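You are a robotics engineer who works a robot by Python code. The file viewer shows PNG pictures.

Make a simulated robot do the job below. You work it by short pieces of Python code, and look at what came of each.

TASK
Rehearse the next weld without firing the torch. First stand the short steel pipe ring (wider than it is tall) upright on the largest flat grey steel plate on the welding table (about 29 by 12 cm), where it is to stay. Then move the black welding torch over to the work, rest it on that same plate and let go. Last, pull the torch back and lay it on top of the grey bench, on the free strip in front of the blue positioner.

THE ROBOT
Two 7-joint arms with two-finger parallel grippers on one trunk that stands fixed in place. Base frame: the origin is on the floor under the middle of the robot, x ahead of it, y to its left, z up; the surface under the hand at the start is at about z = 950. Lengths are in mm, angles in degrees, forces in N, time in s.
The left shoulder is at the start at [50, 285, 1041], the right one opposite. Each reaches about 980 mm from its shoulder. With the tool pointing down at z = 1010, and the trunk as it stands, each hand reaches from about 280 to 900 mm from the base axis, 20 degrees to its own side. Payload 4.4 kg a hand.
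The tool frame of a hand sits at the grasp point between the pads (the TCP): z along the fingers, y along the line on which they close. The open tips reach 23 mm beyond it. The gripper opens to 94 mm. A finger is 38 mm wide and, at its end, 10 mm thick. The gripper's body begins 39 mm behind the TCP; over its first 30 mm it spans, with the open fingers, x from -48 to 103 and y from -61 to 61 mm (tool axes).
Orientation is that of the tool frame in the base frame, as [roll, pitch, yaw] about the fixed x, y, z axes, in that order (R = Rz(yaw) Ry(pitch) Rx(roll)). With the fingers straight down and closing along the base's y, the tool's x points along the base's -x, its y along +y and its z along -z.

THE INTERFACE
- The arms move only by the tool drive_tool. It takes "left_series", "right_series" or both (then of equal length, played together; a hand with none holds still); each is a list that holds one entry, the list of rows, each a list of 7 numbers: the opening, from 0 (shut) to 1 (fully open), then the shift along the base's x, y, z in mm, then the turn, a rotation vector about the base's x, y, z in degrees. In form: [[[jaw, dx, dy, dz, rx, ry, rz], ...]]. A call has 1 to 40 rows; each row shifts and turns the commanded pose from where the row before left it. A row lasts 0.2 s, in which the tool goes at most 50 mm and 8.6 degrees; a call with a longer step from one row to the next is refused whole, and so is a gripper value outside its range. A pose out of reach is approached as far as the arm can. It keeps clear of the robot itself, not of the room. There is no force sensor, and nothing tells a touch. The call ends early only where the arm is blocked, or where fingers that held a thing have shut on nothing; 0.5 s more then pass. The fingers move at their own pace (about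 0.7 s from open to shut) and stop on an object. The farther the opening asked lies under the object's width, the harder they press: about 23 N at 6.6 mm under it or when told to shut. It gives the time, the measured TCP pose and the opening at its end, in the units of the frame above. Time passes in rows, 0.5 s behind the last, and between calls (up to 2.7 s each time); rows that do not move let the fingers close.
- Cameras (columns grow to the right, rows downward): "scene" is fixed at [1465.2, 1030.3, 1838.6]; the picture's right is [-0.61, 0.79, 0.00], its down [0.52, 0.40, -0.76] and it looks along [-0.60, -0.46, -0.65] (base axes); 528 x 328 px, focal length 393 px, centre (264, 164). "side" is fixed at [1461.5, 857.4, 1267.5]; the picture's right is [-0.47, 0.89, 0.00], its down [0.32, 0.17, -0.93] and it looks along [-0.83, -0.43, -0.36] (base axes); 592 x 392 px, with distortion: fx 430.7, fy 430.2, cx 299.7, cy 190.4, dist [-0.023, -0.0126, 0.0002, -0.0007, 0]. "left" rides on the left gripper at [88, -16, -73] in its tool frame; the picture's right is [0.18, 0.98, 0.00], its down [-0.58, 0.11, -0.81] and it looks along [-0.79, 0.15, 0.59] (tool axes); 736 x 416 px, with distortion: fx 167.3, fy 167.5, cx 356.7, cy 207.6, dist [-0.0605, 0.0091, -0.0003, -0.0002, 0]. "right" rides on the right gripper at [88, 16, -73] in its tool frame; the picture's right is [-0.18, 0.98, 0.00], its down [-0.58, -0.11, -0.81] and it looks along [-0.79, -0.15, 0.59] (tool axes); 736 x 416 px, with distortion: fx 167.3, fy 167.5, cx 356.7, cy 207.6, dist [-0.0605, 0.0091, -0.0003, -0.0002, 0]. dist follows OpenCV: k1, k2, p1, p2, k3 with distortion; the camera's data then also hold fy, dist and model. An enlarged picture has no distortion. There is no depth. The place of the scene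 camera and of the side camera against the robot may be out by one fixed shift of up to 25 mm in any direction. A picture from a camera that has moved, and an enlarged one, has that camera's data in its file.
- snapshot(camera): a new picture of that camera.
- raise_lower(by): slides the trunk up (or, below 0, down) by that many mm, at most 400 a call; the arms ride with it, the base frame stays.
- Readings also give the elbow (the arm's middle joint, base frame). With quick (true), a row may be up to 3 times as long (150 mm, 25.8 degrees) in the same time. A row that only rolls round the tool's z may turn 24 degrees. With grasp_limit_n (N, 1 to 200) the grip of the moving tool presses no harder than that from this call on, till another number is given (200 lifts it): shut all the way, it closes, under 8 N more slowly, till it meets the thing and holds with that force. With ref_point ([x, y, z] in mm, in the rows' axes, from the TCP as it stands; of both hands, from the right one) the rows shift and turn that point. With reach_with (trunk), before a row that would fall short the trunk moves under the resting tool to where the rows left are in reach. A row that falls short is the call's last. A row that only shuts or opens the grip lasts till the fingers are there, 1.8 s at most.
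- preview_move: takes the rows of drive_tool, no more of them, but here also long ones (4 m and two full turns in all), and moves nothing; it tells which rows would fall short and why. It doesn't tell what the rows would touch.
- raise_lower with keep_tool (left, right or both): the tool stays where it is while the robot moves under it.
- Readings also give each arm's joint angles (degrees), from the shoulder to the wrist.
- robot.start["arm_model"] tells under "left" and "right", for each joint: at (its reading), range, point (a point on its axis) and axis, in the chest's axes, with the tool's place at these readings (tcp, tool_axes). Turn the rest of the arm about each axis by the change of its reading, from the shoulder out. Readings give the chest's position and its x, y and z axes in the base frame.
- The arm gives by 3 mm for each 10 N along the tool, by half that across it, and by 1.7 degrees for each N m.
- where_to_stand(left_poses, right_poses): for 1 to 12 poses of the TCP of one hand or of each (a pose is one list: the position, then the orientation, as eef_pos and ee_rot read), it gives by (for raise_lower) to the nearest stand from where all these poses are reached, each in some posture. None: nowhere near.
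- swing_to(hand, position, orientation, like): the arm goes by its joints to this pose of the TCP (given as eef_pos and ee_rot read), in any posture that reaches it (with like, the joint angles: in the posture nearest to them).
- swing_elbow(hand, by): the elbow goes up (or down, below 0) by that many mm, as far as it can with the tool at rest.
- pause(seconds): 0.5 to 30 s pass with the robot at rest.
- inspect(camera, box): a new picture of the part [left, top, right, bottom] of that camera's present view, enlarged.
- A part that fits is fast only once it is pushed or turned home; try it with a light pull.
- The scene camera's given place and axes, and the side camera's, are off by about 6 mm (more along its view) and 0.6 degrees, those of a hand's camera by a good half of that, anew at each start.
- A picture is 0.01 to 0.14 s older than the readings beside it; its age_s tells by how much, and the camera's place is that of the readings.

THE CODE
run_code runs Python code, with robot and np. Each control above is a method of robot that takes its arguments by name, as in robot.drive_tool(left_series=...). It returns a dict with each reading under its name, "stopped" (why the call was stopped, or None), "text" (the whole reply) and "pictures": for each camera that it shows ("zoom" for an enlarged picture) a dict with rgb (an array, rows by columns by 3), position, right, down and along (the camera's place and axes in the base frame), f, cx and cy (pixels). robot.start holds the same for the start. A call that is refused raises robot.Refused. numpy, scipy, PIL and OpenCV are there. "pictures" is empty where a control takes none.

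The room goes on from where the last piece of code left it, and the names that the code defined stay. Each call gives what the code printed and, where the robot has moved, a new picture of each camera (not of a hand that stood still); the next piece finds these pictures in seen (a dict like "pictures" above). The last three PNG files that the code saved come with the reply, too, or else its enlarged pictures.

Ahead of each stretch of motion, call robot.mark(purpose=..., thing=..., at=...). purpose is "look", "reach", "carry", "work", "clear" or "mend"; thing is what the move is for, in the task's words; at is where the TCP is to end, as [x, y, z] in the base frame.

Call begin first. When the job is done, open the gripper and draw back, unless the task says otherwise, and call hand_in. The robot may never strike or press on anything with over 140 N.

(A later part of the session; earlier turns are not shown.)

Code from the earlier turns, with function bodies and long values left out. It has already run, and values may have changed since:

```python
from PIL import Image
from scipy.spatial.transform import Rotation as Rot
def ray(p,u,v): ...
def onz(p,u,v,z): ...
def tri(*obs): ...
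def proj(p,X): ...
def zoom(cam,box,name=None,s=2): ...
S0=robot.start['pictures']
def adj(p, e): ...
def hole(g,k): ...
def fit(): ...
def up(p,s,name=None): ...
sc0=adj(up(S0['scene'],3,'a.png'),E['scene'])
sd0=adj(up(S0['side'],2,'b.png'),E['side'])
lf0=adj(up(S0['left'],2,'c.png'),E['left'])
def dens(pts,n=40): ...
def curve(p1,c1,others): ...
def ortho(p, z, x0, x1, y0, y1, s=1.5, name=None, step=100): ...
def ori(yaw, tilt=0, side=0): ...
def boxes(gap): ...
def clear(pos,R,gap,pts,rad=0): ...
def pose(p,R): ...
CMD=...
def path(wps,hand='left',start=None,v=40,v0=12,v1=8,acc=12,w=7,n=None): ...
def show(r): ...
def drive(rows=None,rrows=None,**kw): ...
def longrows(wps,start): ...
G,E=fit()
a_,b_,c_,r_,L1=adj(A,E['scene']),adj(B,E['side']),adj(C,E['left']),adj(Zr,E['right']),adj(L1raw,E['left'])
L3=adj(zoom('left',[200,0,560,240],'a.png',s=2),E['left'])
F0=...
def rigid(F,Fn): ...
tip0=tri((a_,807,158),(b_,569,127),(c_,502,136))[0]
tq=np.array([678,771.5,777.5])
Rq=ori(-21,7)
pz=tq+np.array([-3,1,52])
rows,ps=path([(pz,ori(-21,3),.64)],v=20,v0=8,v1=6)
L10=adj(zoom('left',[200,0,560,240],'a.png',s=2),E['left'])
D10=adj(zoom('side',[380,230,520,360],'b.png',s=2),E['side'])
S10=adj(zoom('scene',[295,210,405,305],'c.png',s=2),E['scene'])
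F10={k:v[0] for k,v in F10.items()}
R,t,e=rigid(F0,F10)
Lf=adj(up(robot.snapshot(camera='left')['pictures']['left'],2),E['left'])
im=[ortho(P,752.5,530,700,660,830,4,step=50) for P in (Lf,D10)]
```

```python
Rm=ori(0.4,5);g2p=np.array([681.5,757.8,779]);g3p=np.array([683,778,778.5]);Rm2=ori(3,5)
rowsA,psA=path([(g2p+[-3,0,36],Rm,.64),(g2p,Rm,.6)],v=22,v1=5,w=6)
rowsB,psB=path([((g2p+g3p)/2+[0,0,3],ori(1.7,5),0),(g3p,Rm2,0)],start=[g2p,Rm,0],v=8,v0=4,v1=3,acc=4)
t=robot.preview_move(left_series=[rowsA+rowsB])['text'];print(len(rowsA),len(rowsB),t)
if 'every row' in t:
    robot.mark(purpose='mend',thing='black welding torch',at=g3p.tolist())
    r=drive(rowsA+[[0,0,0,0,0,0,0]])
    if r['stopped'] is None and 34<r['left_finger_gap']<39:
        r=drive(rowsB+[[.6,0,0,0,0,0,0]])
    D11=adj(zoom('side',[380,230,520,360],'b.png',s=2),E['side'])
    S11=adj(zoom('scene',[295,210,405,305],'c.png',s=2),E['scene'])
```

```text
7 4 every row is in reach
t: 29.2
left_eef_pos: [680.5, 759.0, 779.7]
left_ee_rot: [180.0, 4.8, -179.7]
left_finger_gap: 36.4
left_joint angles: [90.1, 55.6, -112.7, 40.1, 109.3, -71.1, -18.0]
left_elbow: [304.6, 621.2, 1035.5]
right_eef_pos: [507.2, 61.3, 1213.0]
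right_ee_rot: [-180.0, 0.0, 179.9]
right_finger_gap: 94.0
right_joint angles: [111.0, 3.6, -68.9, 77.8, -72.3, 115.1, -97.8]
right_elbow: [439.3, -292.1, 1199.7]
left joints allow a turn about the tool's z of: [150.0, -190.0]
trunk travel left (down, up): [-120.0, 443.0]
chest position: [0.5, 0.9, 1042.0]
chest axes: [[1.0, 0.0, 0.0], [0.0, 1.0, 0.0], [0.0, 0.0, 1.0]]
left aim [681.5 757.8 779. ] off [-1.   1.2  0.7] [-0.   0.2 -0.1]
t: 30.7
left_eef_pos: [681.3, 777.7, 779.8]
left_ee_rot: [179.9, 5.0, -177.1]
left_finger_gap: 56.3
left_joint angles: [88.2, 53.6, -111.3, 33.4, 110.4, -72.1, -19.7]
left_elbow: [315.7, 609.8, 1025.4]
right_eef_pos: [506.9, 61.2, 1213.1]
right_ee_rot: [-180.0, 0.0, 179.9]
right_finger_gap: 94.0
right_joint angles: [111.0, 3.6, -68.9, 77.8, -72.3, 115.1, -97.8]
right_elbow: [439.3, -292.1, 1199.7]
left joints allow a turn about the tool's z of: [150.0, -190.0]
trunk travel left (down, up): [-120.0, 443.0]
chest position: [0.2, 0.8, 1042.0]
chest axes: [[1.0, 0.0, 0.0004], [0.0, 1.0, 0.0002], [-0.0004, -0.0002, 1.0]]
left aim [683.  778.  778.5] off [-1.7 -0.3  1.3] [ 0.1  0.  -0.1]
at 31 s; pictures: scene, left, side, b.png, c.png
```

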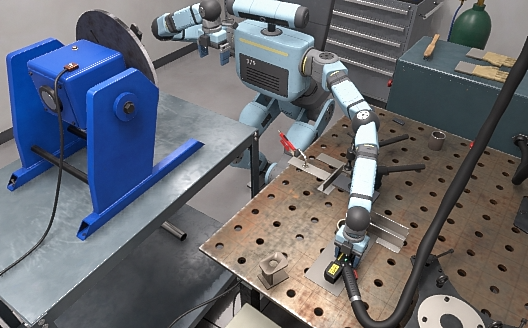

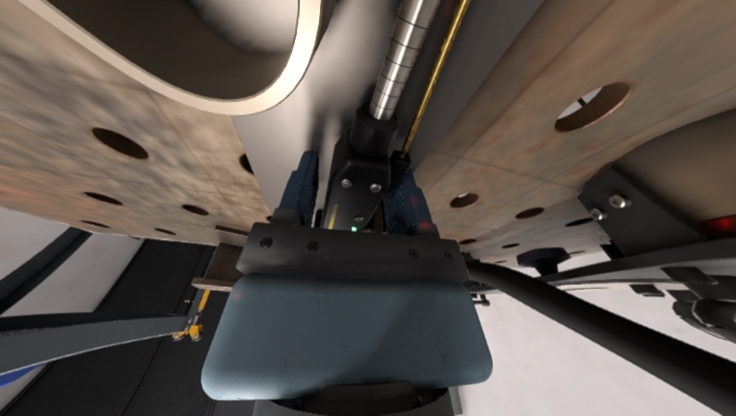

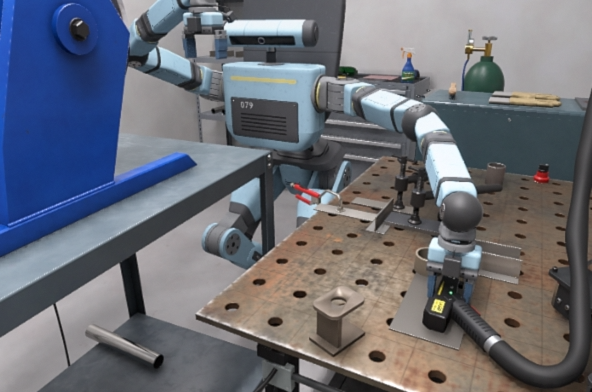

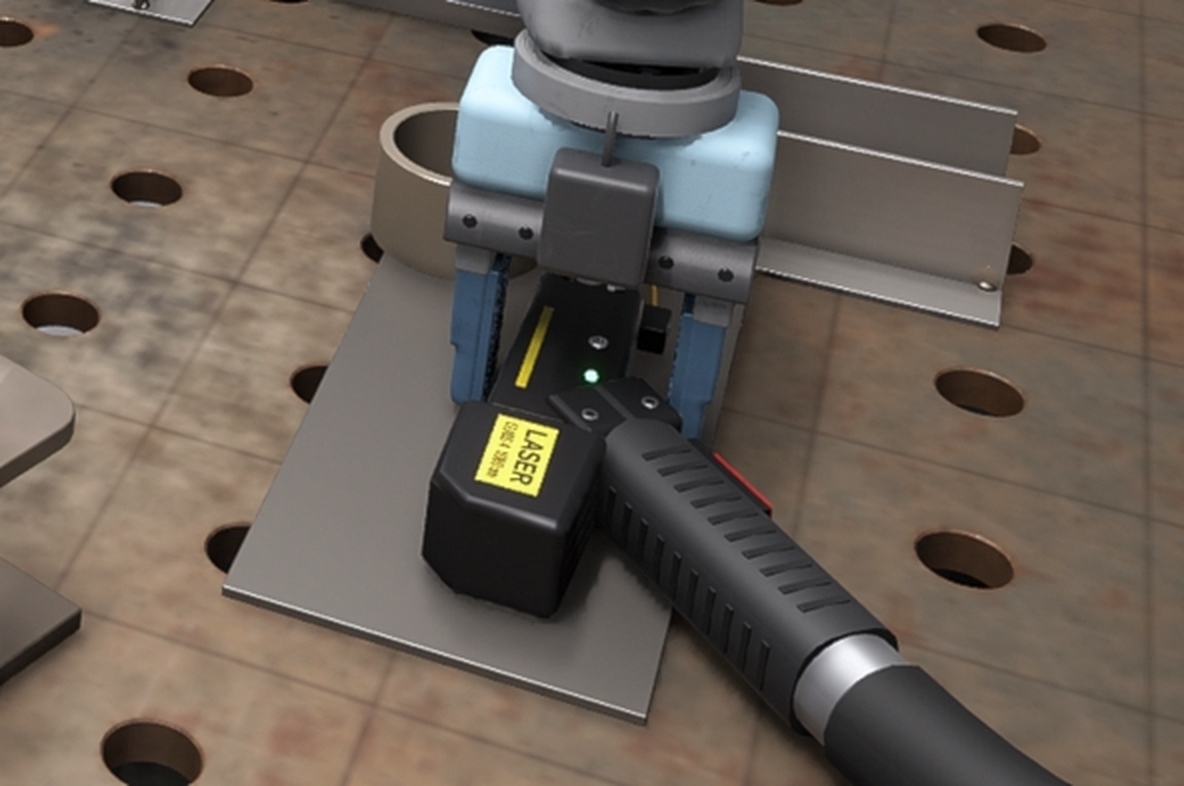

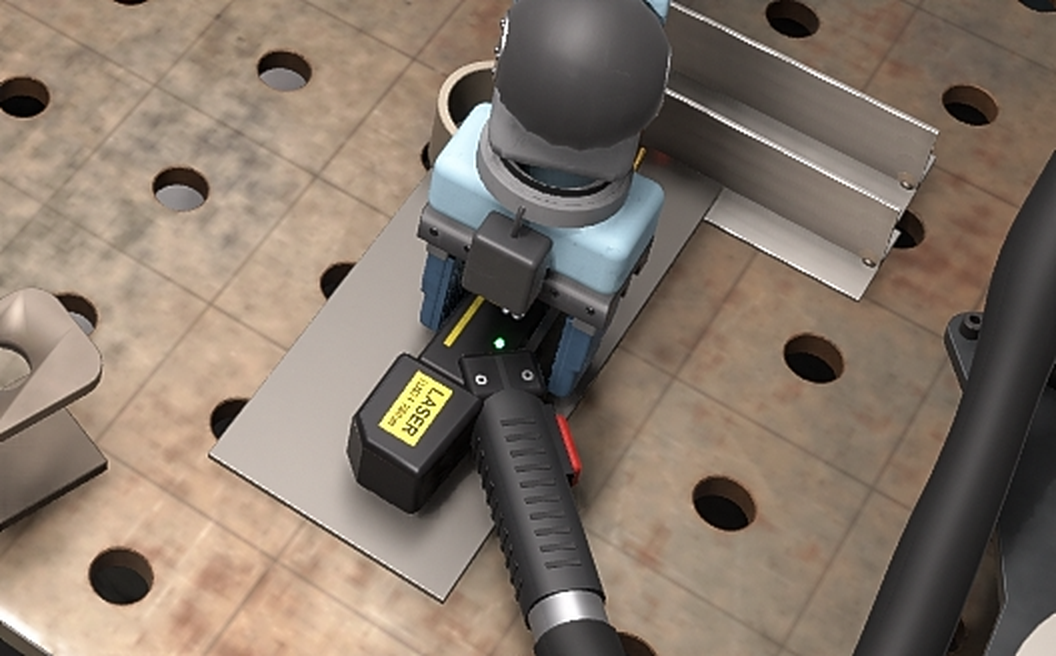

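```python
Rn=ori(0,2)
robot.mark(purpose='mend',thing='short steel pipe ring',at=[590,666.5,790])
rowsA,psA=path([([678,776,820],ori(2.5,4),.6),([640,712,842],ori(1,3),.6),([593,640,826],Rn,.6),([590,638,797],Rn,.6),([590,644,790],Rn,.6)],v=32,v0=10,v1=5)
rowsB=[[.6,0,4.5,0,0,0,0]]*5
t=robot.preview_move(left_series=[rowsA+rowsB])['text'];print(len(rowsA),t)
ringpts=np.array([[590+31.7*np.cos(a),719+31.7*np.sin(a),z] for a in np.linspace(0,6.28,60) for z in(760,775,793)])
print([clear(p,R,57,ringpts)[0] for p,R,_ in psA])
r=drive(rowsA+rowsB)
D12=adj(zoom('side',[380,230,520,360],'b.png',s=2),E['side'])
S12=adj(zoom('scene',[295,210,405,305],'c.png',s=2),E['scene'])
```

```text
11 every row is in reach
[36.1, 43.9, 32.5, 27.8, 25.2, 24.1, 19.3, 13.7, 10.5, 7.3, 0.0]
t: 34.7
left_eef_pos: [590.9, 667.0, 790.5]
left_ee_rot: [-179.8, 2.3, -179.9]
left_finger_gap: 56.2
left_joint angles: [104.0, 71.3, -121.4, 78.2, 98.4, -71.1, 4.6]
left_elbow: [199.6, 677.9, 1067.0]
right_eef_pos: [507.2, 61.2, 1213.0]
right_ee_rot: [-180.0, 0.0, 179.9]
right_finger_gap: 94.0
right_joint angles: [111.1, 3.5, -68.6, 77.5, -72.4, 115.4, -97.9]
right_elbow: [438.8, -291.9, 1196.5]
left joints allow a turn about the tool's z of: [170.0, -170.0]
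trunk travel left (down, up): [-120.0, 443.0]
chest position: [-1.0, -0.6, 1039.0]
chest axes: [[1.0, 0.0, 0.0], [0.0, 1.0, 0.0001], [0.0, -0.0001, 1.0]]
left aim [590.  666.5 790. ] off [0.9 0.5 0.5] [-0.2 -0.3  0.1]
at 35 s; pictures: scene, left, side, b.png, c.png
```

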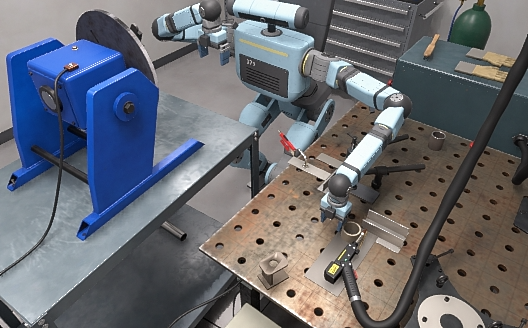

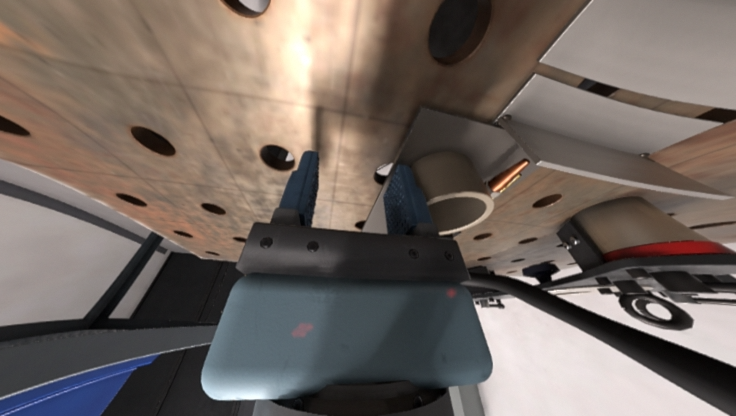

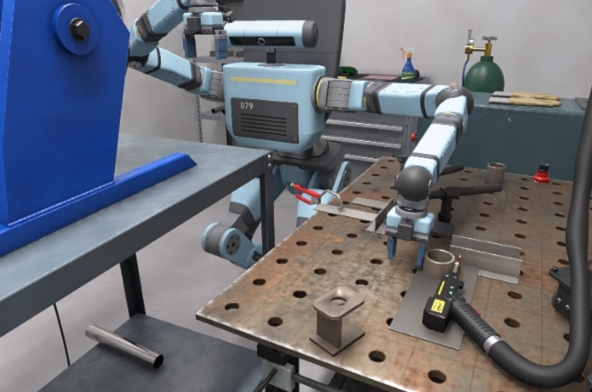

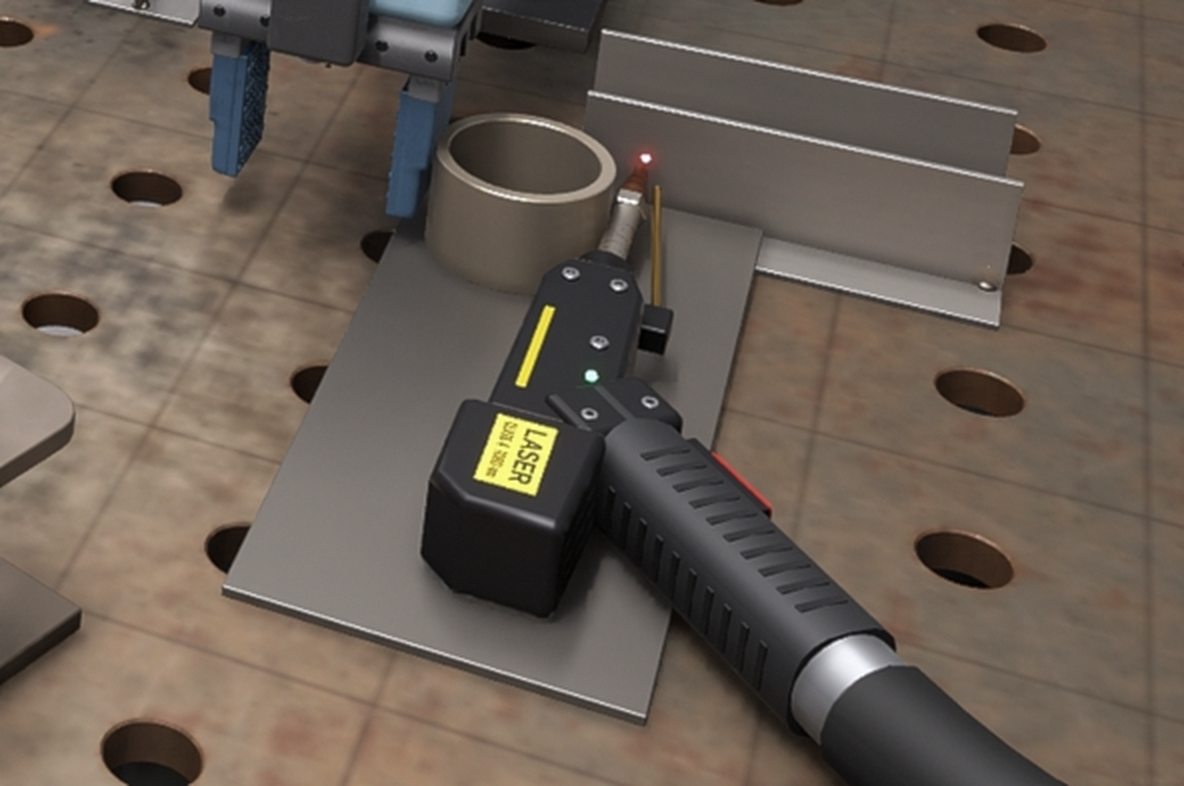

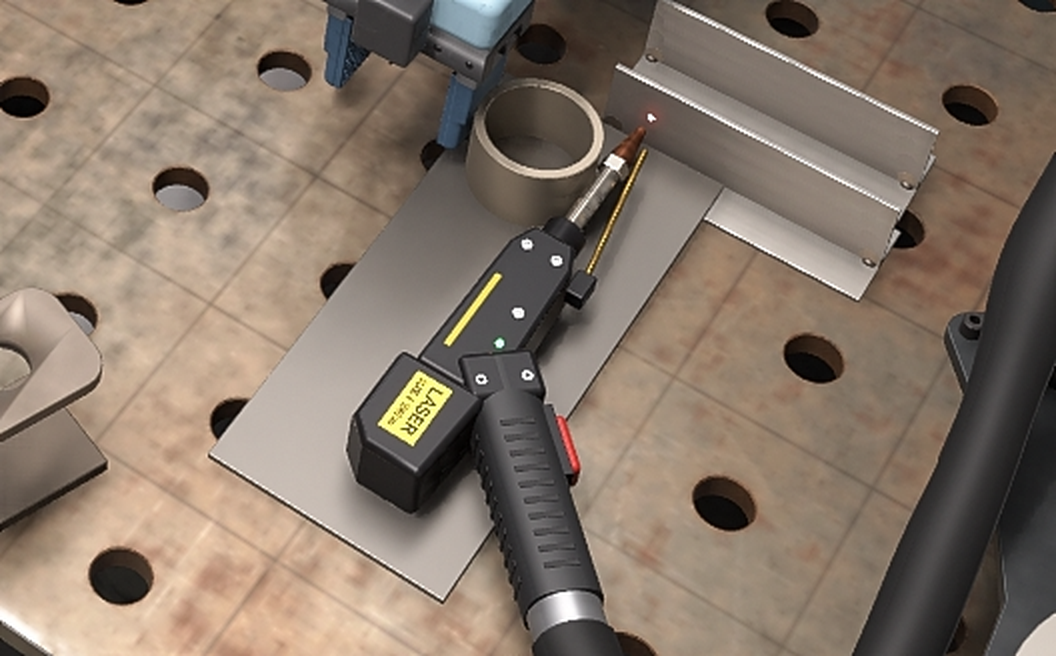

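```python
print('ring',tri((S12,538,128),(D12,526,158)))
F12={k:tri((S12,*a),(D12,*b))[0] for k,(a,b) in {'led':((499,343),(591,376)),'h1':((481,379),(589,414)),'h2':((527,375),(649,402)),'label':((414,408),(516,455)),'f1':((527,244),(571,273)),'f2':((556,261),(619,285)),'m':((518,313),(599,342))}.items()}
R,t,e=rigid(F0,F12);eul=(R*Rot.from_euler('z',12.3,degrees=True)).as_euler('xyz',degrees=True);print(eul.round(1),e)
gp=R.apply([626,490.5,775])+t;print('tip',R.apply(tip0)+t,'grasp',gp)
print('pivot',tri((sc0,387,325),(sd0,160,60),(lf0,392,677)))
print('chuck jaw?',tri((sc0,405,75),(lf0,130,550)),tri((sc0,405,75),(lf0,92,507)))
print('faceplate rim');_=curve(sc0,[(400,115),(440,170),(465,230)],[(lf0,[(100,520),(200,498),(260,505),(295,560),(295,620),(260,700),(190,780),(140,830)])])
Rb=ori(69,8);tb=np.array([598,72,976.5])
W=[([655,590,950],ori(24,8),0),([615,330,1065],ori(52,8),0),(tb+[0,10,70],Rb,0),(tb,Rb,0)]
lr=longrows([([590,660,830],Rn,.6),(gp+[0,0,40],ori(0,5),.6),(gp,ori(0,5),.6),(gp+[0,0,60],ori(0,5),0)]+W,CMD['left'])
rr=[[1,0,0,0,0,0,0]]*4+[[1,-30,-130,-15,0,0,0]]*2+[[1,0,0,0,0,0,0]]*2
print(robot.preview_move(left_series=[lr],right_series=[rr])['text'])
```

```text
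ring (array([590.5, 740.4, 793.6]), [0.2, 0.2])
[-0.3  1.1 -0.9] 2.0483466291663333
tip [542.09135926 777.16725576 774.49149814] grasp [683.23512445 774.35449578 780.95879504]
pivot (array([ 976.9,  192. , 1269.1]), [1.3, 1.2, 2.0])
chuck jaw? (array([ 759.7,  -17.1, 1265.2]), [107.9, 107.9]) (array([ 734.4,  -48.4, 1241.1]), [116.6, 116.6])
faceplate rim
(400, 115) [ 857.  103. 1401.] [np.float64(44.2)]
(440, 170) [ 847.  133. 1352.] [np.float64(0.6)]
(465, 230) [ 845.  150. 1293.] [np.float64(1.6)]
every row is in reach
at 35 s; pictures: scene, side
```

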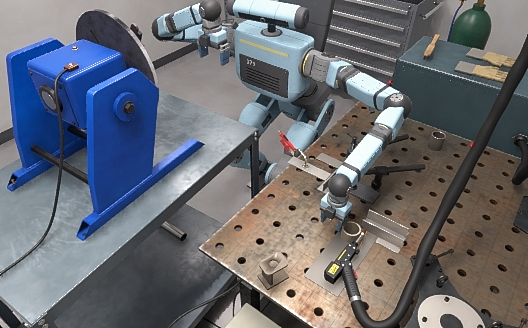

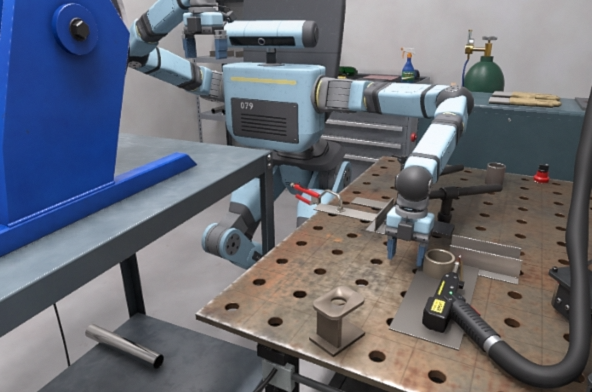

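```python
Rm=ori(-1.2,5);g4=np.array([682.5,774.8,779])
robot.mark(purpose='reach',thing='black welding torch',at=g4.tolist())
rows,ps=path([([596,659,806],Rn,.6),([640,700,842],ori(-.6,3.5),.62),(g4+[-4,-1,42],Rm,.62),(g4,Rm,.6)],v=28,v0=8,v1=5)
ringpts=np.array([[590.5+31.7*np.cos(a),740.4+31.7*np.sin(a),z] for a in np.linspace(0,6.28,60) for z in(760,775,793)])
print([(p.round().tolist(),clear(p,R,j*94,ringpts)[0]) for p,R,j in ps])
t=robot.preview_move(left_series=[rows])['text'];print(t)
r=drive(rows+[[0,0,0,0,0,0,0]])
D13=adj(zoom('side',[380,230,520,360],'b.png',s=2),E['side'])
```

```text
[([594.0, 660.0, 802.0], 10.5), ([607.0, 665.0, 821.0], 6.8), ([624.0, 681.0, 835.0], 18.5), ([641.0, 701.0, 842.0], 24.9), ([655.0, 725.0, 840.0], 28.5), ([666.0, 750.0, 834.0], 34.0), ([677.0, 772.0, 824.0], 37.8), ([681.0, 775.0, 803.0], 40.1), ([682.0, 775.0, 787.0], 30.2), ([682.0, 775.0, 779.0], 21.9)]
every row is in reach
t: 38.2
left_eef_pos: [682.4, 775.5, 780.7]
left_ee_rot: [-179.9, 5.1, 178.9]
left_finger_gap: 36.5
left_joint angles: [88.8, 54.0, -111.8, 34.4, 110.9, -72.1, -23.3]
left_elbow: [312.0, 616.2, 1027.7]
right_eef_pos: [507.2, 61.3, 1213.0]
right_ee_rot: [-180.0, 0.0, 179.9]
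right_finger_gap: 94.0
right_joint angles: [111.0, 3.5, -68.7, 77.7, -72.4, 115.3, -97.8]
right_elbow: [439.7, -294.0, 1199.7]
left joints allow a turn about the tool's z of: [150.0, -200.0]
trunk travel left (down, up): [-120.0, 443.0]
chest position: [-0.8, -0.9, 1040.7]
chest axes: [[1.0, 0.0, 0.0], [0.0, 1.0, 0.0], [0.0, 0.0, 1.0]]
left aim [682.5 774.8 779. ] off [-0.1  0.7  1.7] [-0.1 -0.1  0.1]
at 38 s; pictures: scene, left, side, b.png
```

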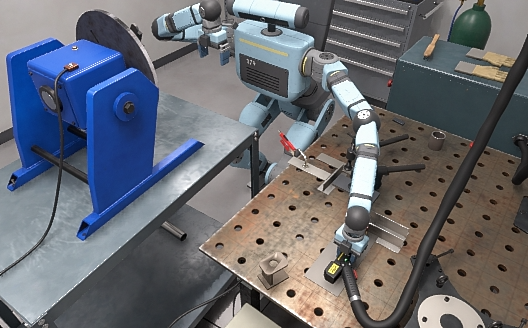

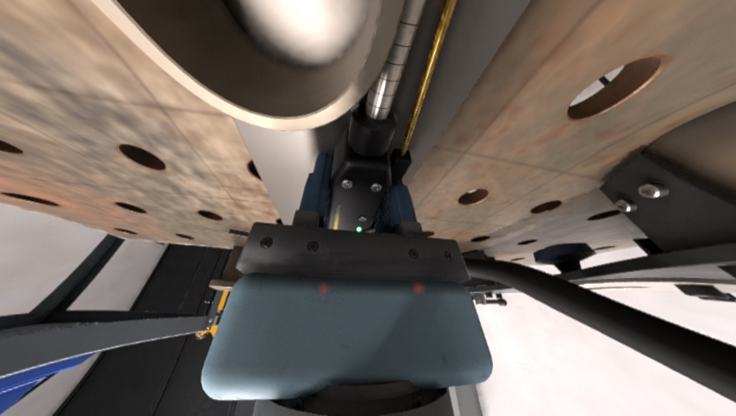

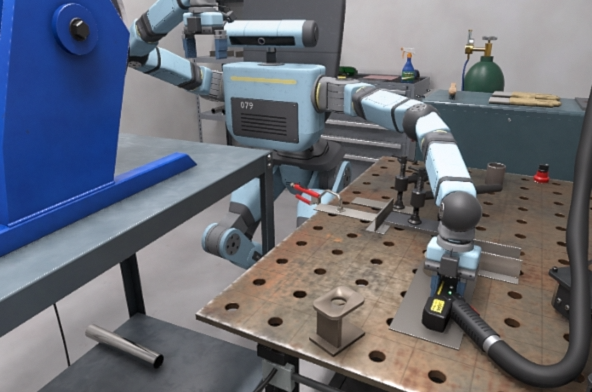

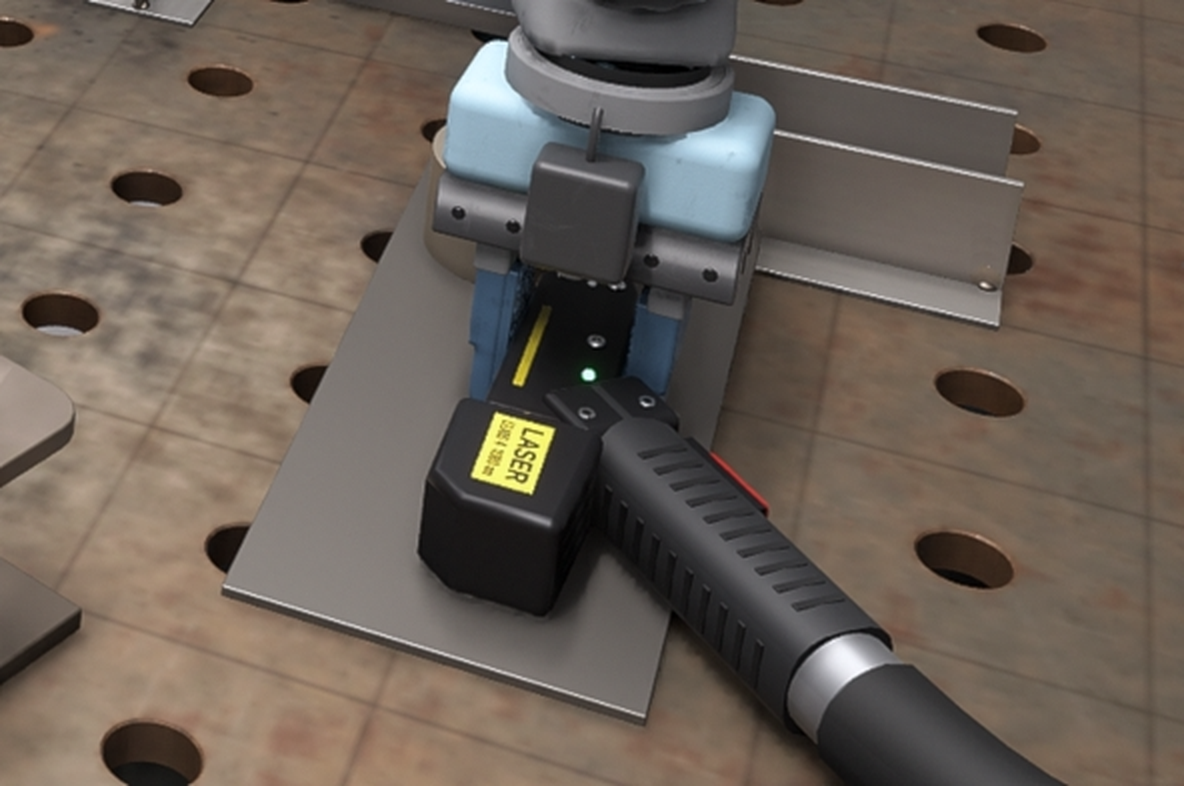

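```python
robot.mark(purpose='carry',thing='black welding torch',at=tb.tolist())
rows,ps=path([([683,778,795],ori(-1.8,5),0),([682,777,830],ori(-1.5,5.5),0),([672,700,900],ori(8,7),0),([648,550,975],ori(26,8),0)],v=30,v0=7,v1=10,acc=7,w=5)
rrows,rps=path([([455,-200,1195],CMD['right'][1],1)],hand='right',n=len(rows))
t=robot.preview_move(left_series=[rows],right_series=[rrows])['text'];print(len(rows),t)
if 'every row' in t:
    r=drive(rows,rrows)
    D14=adj(zoom('side',[250,60,592,360],'b.png',s=2),E['side'])
    S14=adj(zoom('scene',[240,90,480,300],'c.png',s=2),E['scene'])
```

```text
14 every row is in reach
t: 42.5
left_eef_pos: [648.3, 548.7, 976.6]
left_ee_rot: [180.0, 7.8, -154.1]
left_finger_gap: 36.4
left_joint angles: [118.4, 61.9, -117.1, 83.5, 97.4, -84.3, 44.6]
left_elbow: [239.9, 649.0, 1134.7]
right_eef_pos: [456.2, -200.7, 1194.8]
right_ee_rot: [-179.9, 0.0, 179.9]
right_finger_gap: 94.0
right_joint angles: [126.3, 42.5, -87.8, 107.0, -55.5, 106.5, -109.8]
right_elbow: [309.2, -553.2, 1234.6]
left joints allow a turn about the tool's z of: [210.0, -130.0]
right joints allow a turn about the tool's z of: [310.0, -60.0]
trunk travel left (down, up): [-120.0, 443.0]
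chest position: [0.2, 0.7, 1040.2]
chest axes: [[1.0, 0.0, -0.001], [0.0, 1.0, -0.001], [0.001, 0.001, 1.0]]
left aim [648. 550. 975.] off [ 0.3 -1.3  1.6] [-0.1  0.2 -0.1]
right aim [ 455. -200. 1195.] off [ 1.2 -0.7 -0.2] [-0.1  0.   0. ]
at 43 s; pictures: scene, right, left, side, b.png, c.png
```

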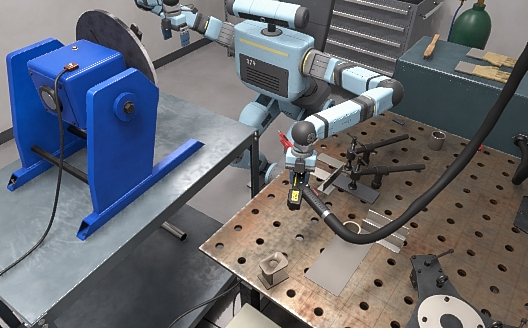

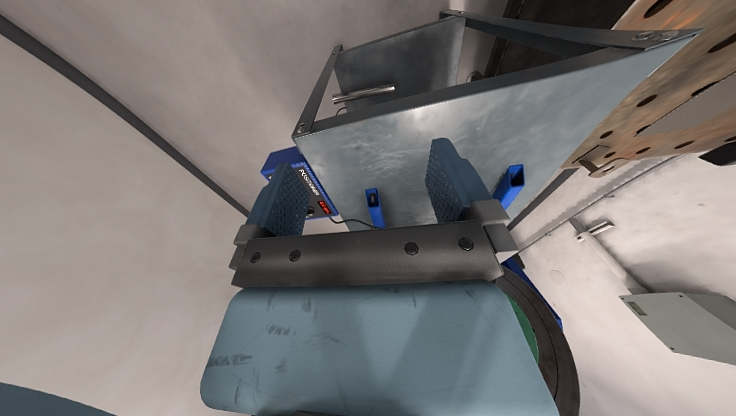

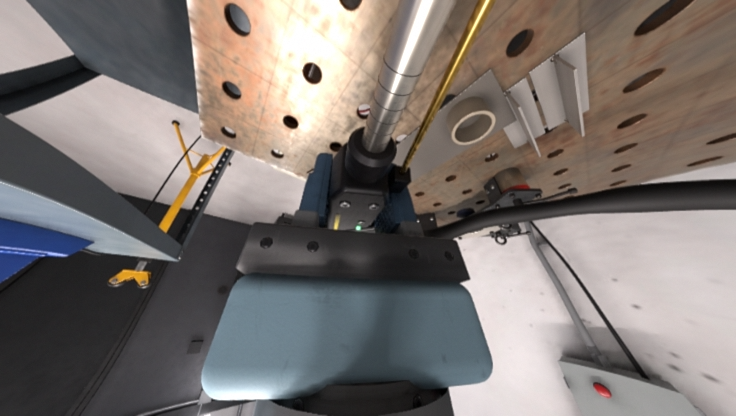

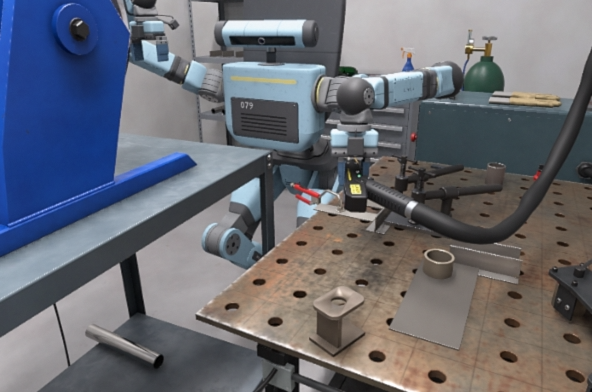

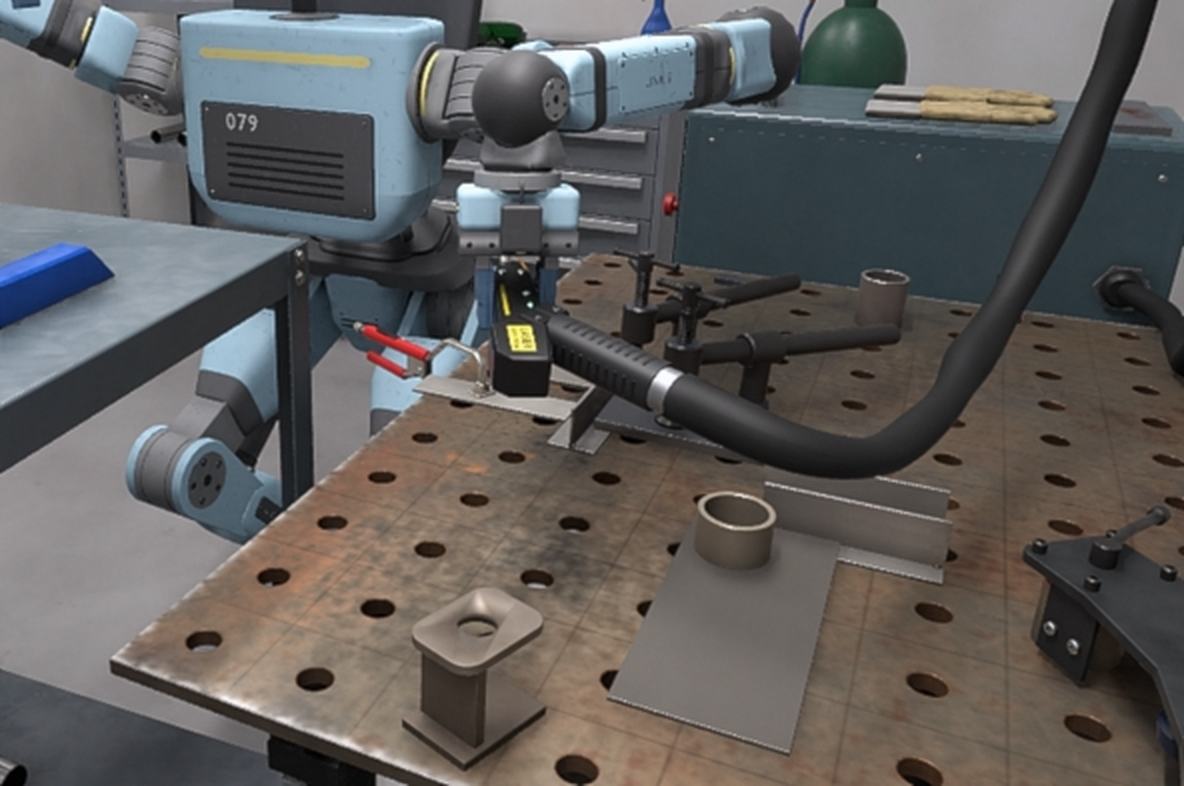

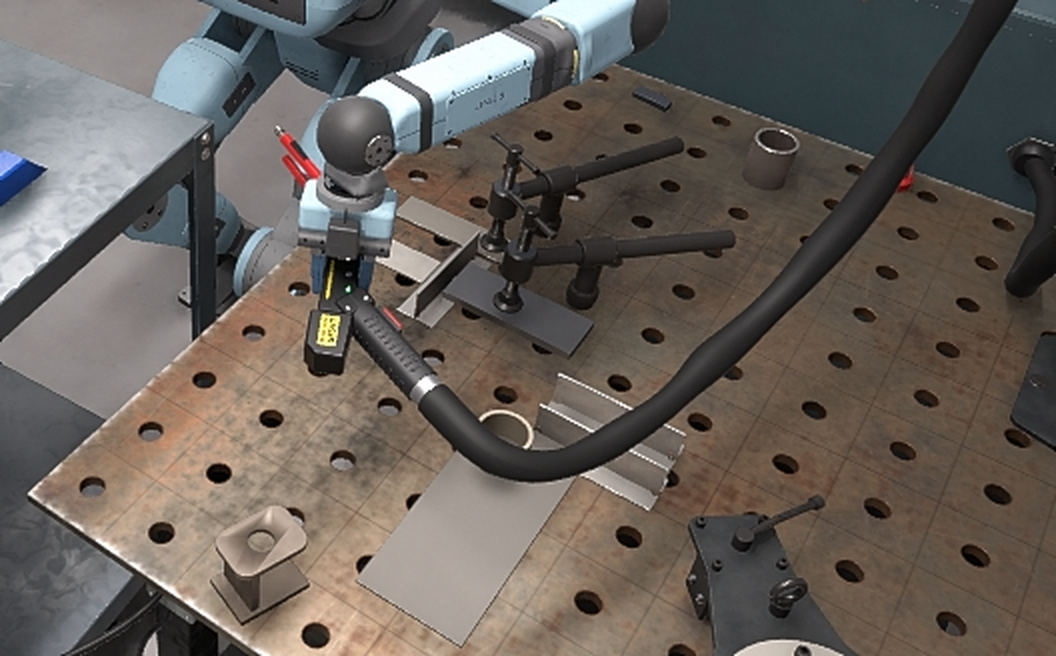

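```python
Rb=ori(64,9);tb=np.array([597,76,976.5])
robot.mark(purpose='carry',thing='black welding torch',at=tb.tolist())
rows,ps=path([([628,400,1025],ori(42,9),0),([603,180,1042],ori(60,9),0),(tb+[0,4,42],Rb,0)],v=32,v0=10,v1=6,acc=8,w=5)
t=robot.preview_move(left_series=[rows+[[0,0,-4,-42,0,0,0]]])['text'];print(len(rows),t)
if 'every row' in t:
    r=drive(rows)
    D15=adj(zoom('side',[130,70,310,200],'a.png',s=2),E['side'])
    S15=adj(zoom('scene',[140,60,300,170],'b.png',s=2),E['scene'])
    R15=adj(up(robot.snapshot(camera='right')['pictures']['right'],2,'c.png'),E['right'])
```

```text
19 every row is in reach
t: 47.7
left_eef_pos: [594.9, 78.2, 1021.3]
left_ee_rot: [-179.9, 8.9, -116.3]
left_finger_gap: 36.6
left_joint angles: [119.5, 19.9, -109.6, 92.2, 110.5, -86.8, 129.8]
left_elbow: [401.7, 410.0, 1232.4]
right_eef_pos: [456.0, -201.2, 1194.6]
right_ee_rot: [-180.0, 0.0, 179.9]
right_finger_gap: 94.0
right_joint angles: [126.3, 42.5, -87.8, 107.1, -55.5, 106.5, -109.8]
right_elbow: [309.2, -553.2, 1234.6]
left joints allow a turn about the tool's z of: [300.0, -60.0]
trunk travel left (down, up): [-120.0, 443.0]
chest position: [0.1, 0.2, 1040.2]
chest axes: [[1.0, 0.0, -0.0008], [0.0, 1.0, -0.0002], [0.0008, 0.0002, 1.0]]
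left aim [ 597.    80.  1018.5] off [-2.1 -1.8  2.8] [-0.1 -0.  -0.3]
at 48 s; pictures: scene, left, side, a.png, b.png, c.png
```

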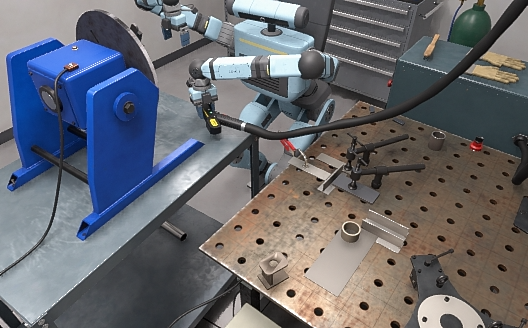

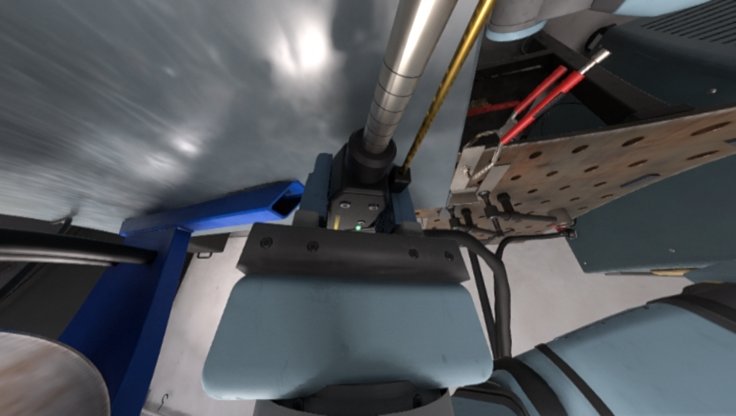

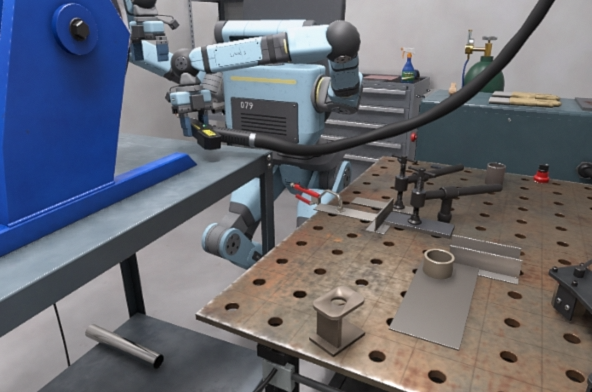

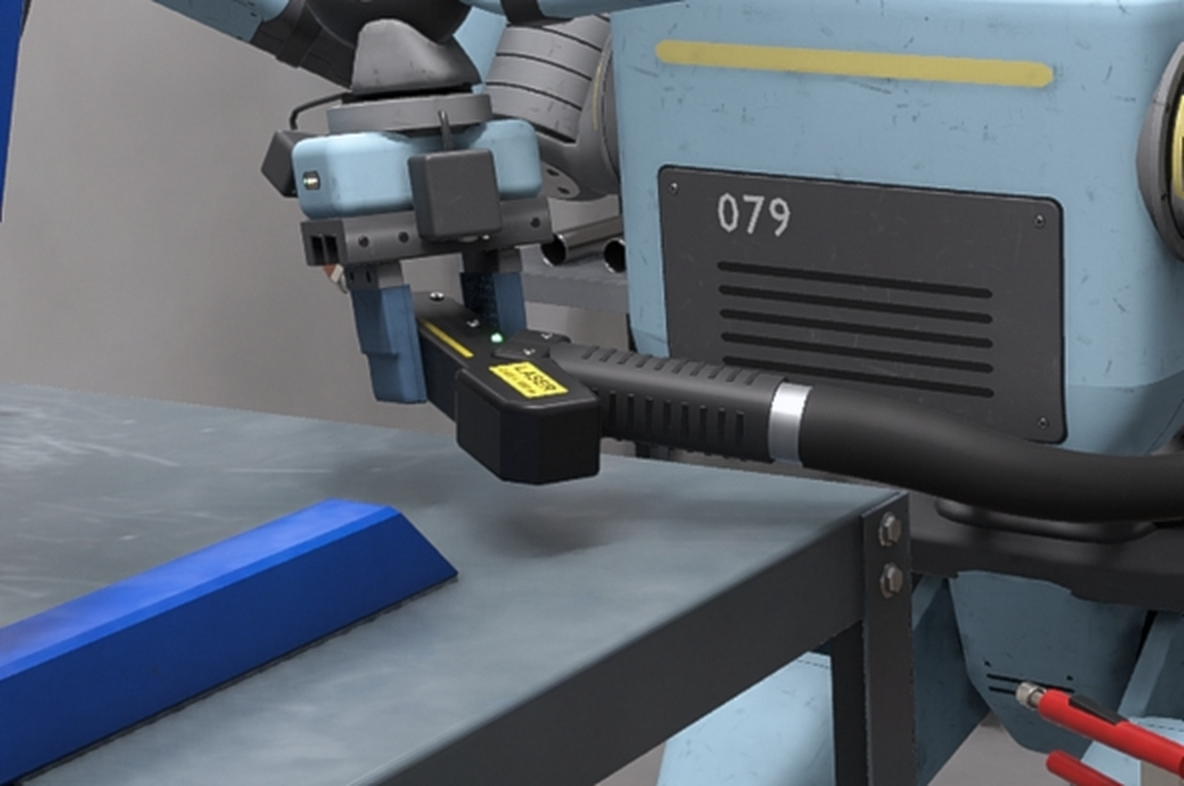

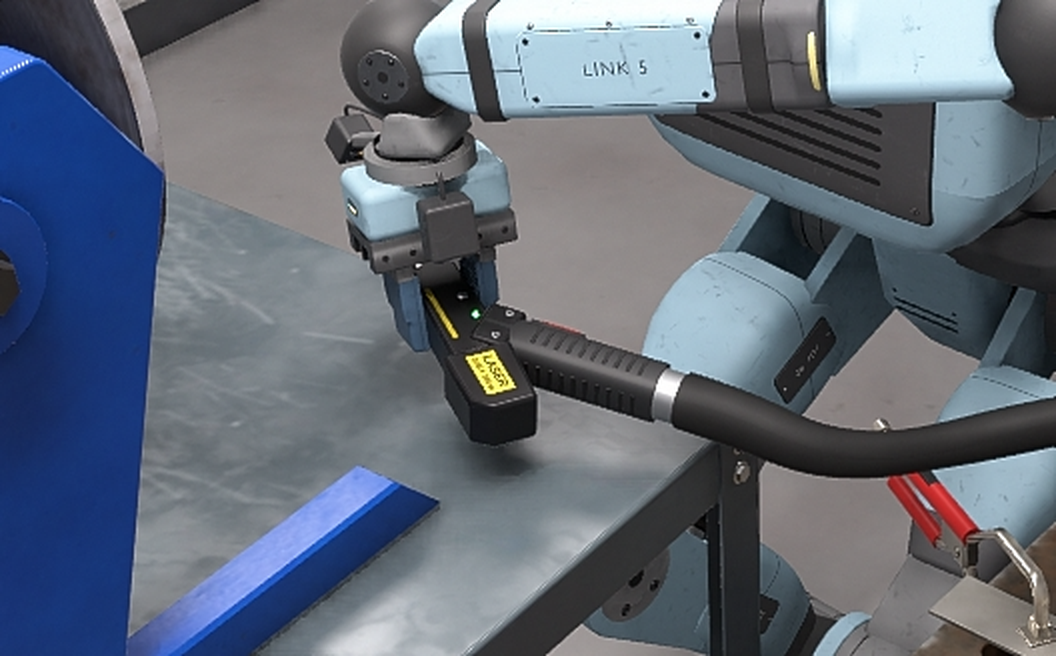

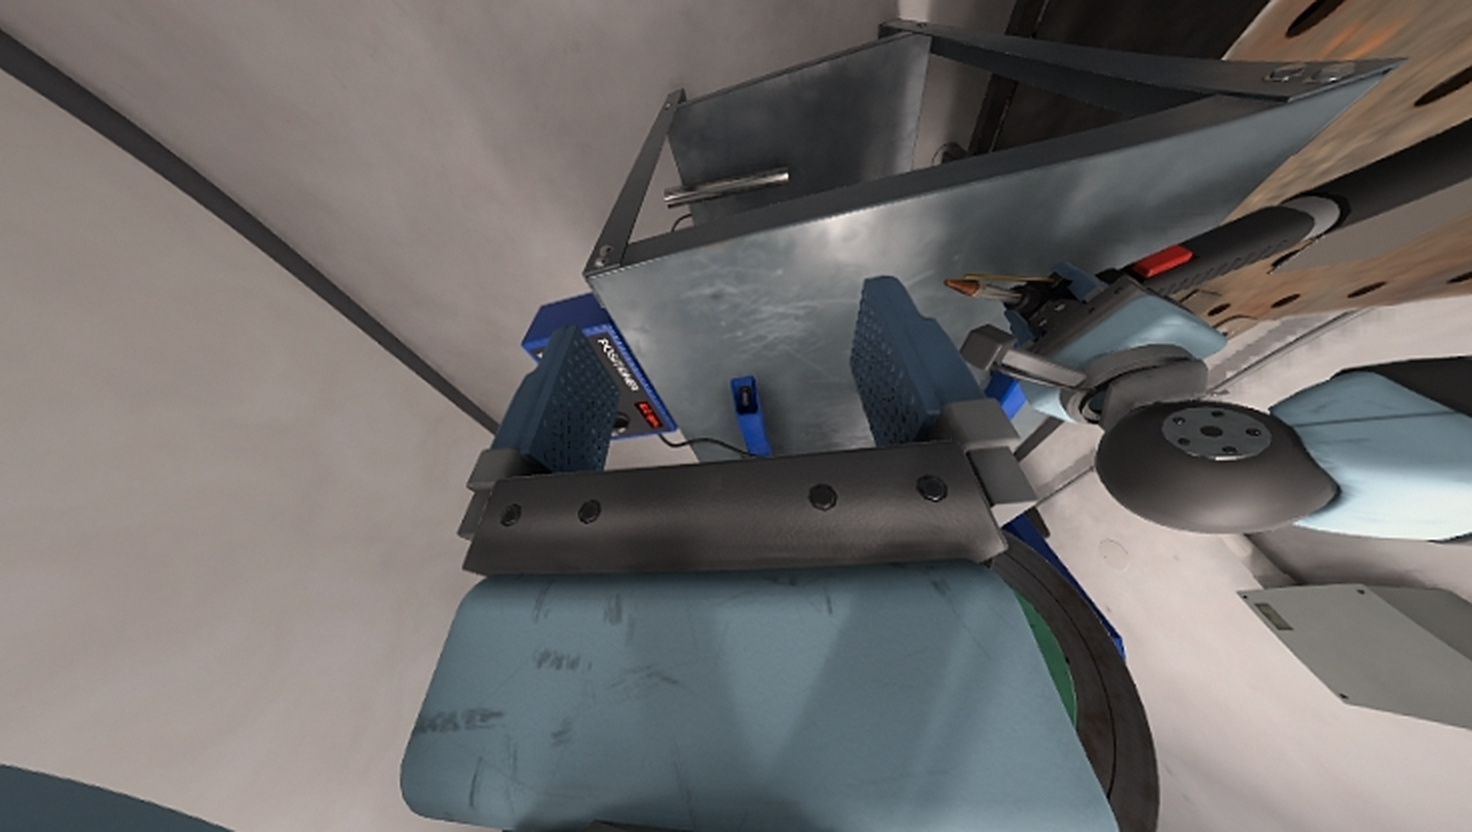

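```python
F15={k:tri((S15,*a),(D15,*b))[0] for k,(a,b) in {'led':((475,314),(497,338)),'h1':((495,334),(529,351)),'h2':((509,313),(547,335)),'label':((491,372),(529,380))}.items()}
F15['tip']=tri((S15,359,151),(R15,946,284))[0];F0['tip']=tip0
print(F15,tri((S15,359,151),(R15,946,284)))
R,t,e=rigid(F0,F15);print((R*Rot.from_euler('z',12.3,degrees=True)).as_euler('xyz',degrees=True).round(1),e,R.apply([626,490.5,775])+t)
print('collar',tri((S15,666,395),(D15,789,422),(R15,1312,220)))
print('foot toe',tri((S15,439,505),(D15,457,577),(r_,342,695)))
print('bench corner',tri((S15,720,443),(D15,864,513)),tri((D15,908,492),(r_,678,155),(R15,1406,59)))
print('bench far corner',tri((R15,586,275),(adj(up(S0['right'],2),E['right']),359,270)))
sc=adj(up(robot.snapshot(camera='scene')['pictures']['scene'],3,'a.png'),E['scene']);sd=adj(up(robot.snapshot(camera='side')['pictures']['side'],2,'b.png'),E['side'])
_=curve(sd,[(540,284),(600,300),(680,290),(760,267),(840,240),(920,198),(1000,130),(1060,50)],[(sc,[(730,379),(770,392),(820,406),(900,397),(1000,378),(1100,358),(1200,328),(1300,272),(1400,185),(1500,90),(1583,5)])])
```

```text
{'led': array([ 600. ,  114.6, 1024.1]), 'h1': array([ 607. ,  137.8, 1022.2]), 'h2': array([ 586.3,  131.2, 1024.4]), 'label': array([ 634.9,  159.7, 1017.9]), 'tip': array([ 529.4,  -53.6, 1051.3])} (array([ 529.4,  -53.6, 1051.3]), [2.0, 2.0])
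[-6.  12.7 63.4] 12.819432114556864 [ 595.99371088   81.53928904 1027.40052514]
collar (array([560.2, 241.5, 994.8]), [3.3, 3.3, 6.3])
foot toe (array([689.9, 159.4, 947.3]), [0.7, 0.4, 0.4])
bench corner (array([531.1, 256.8, 945.8]), [0.3, 0.3]) (array([488.3, 254. , 943.5]), [0.6, 0.7, 1.1])
bench far corner (array([ 529.5, -357.9,  945.1]), [0.4, 0.4])
(540, 284) [549. 285. 989.] [np.float64(1.0)]
(600, 300) [492. 342. 961.] [np.float64(2.3)]
(680, 290) [405. 420. 963.] [np.float64(2.3)]
(760, 267) [345. 512. 992.] [np.float64(1.7)]
(840, 240) [ 286.  604. 1027.] [np.float64(0.9)]
(920, 198) [ 252.  697. 1087.] [np.float64(1.3)]
(1000, 130) [ 222.  781. 1176.] [np.float64(1.4)]
(1060, 50) [ 198.  835. 1273.] [np.float64(0.9)]
at 48 s; pictures: a.png, b.png
```

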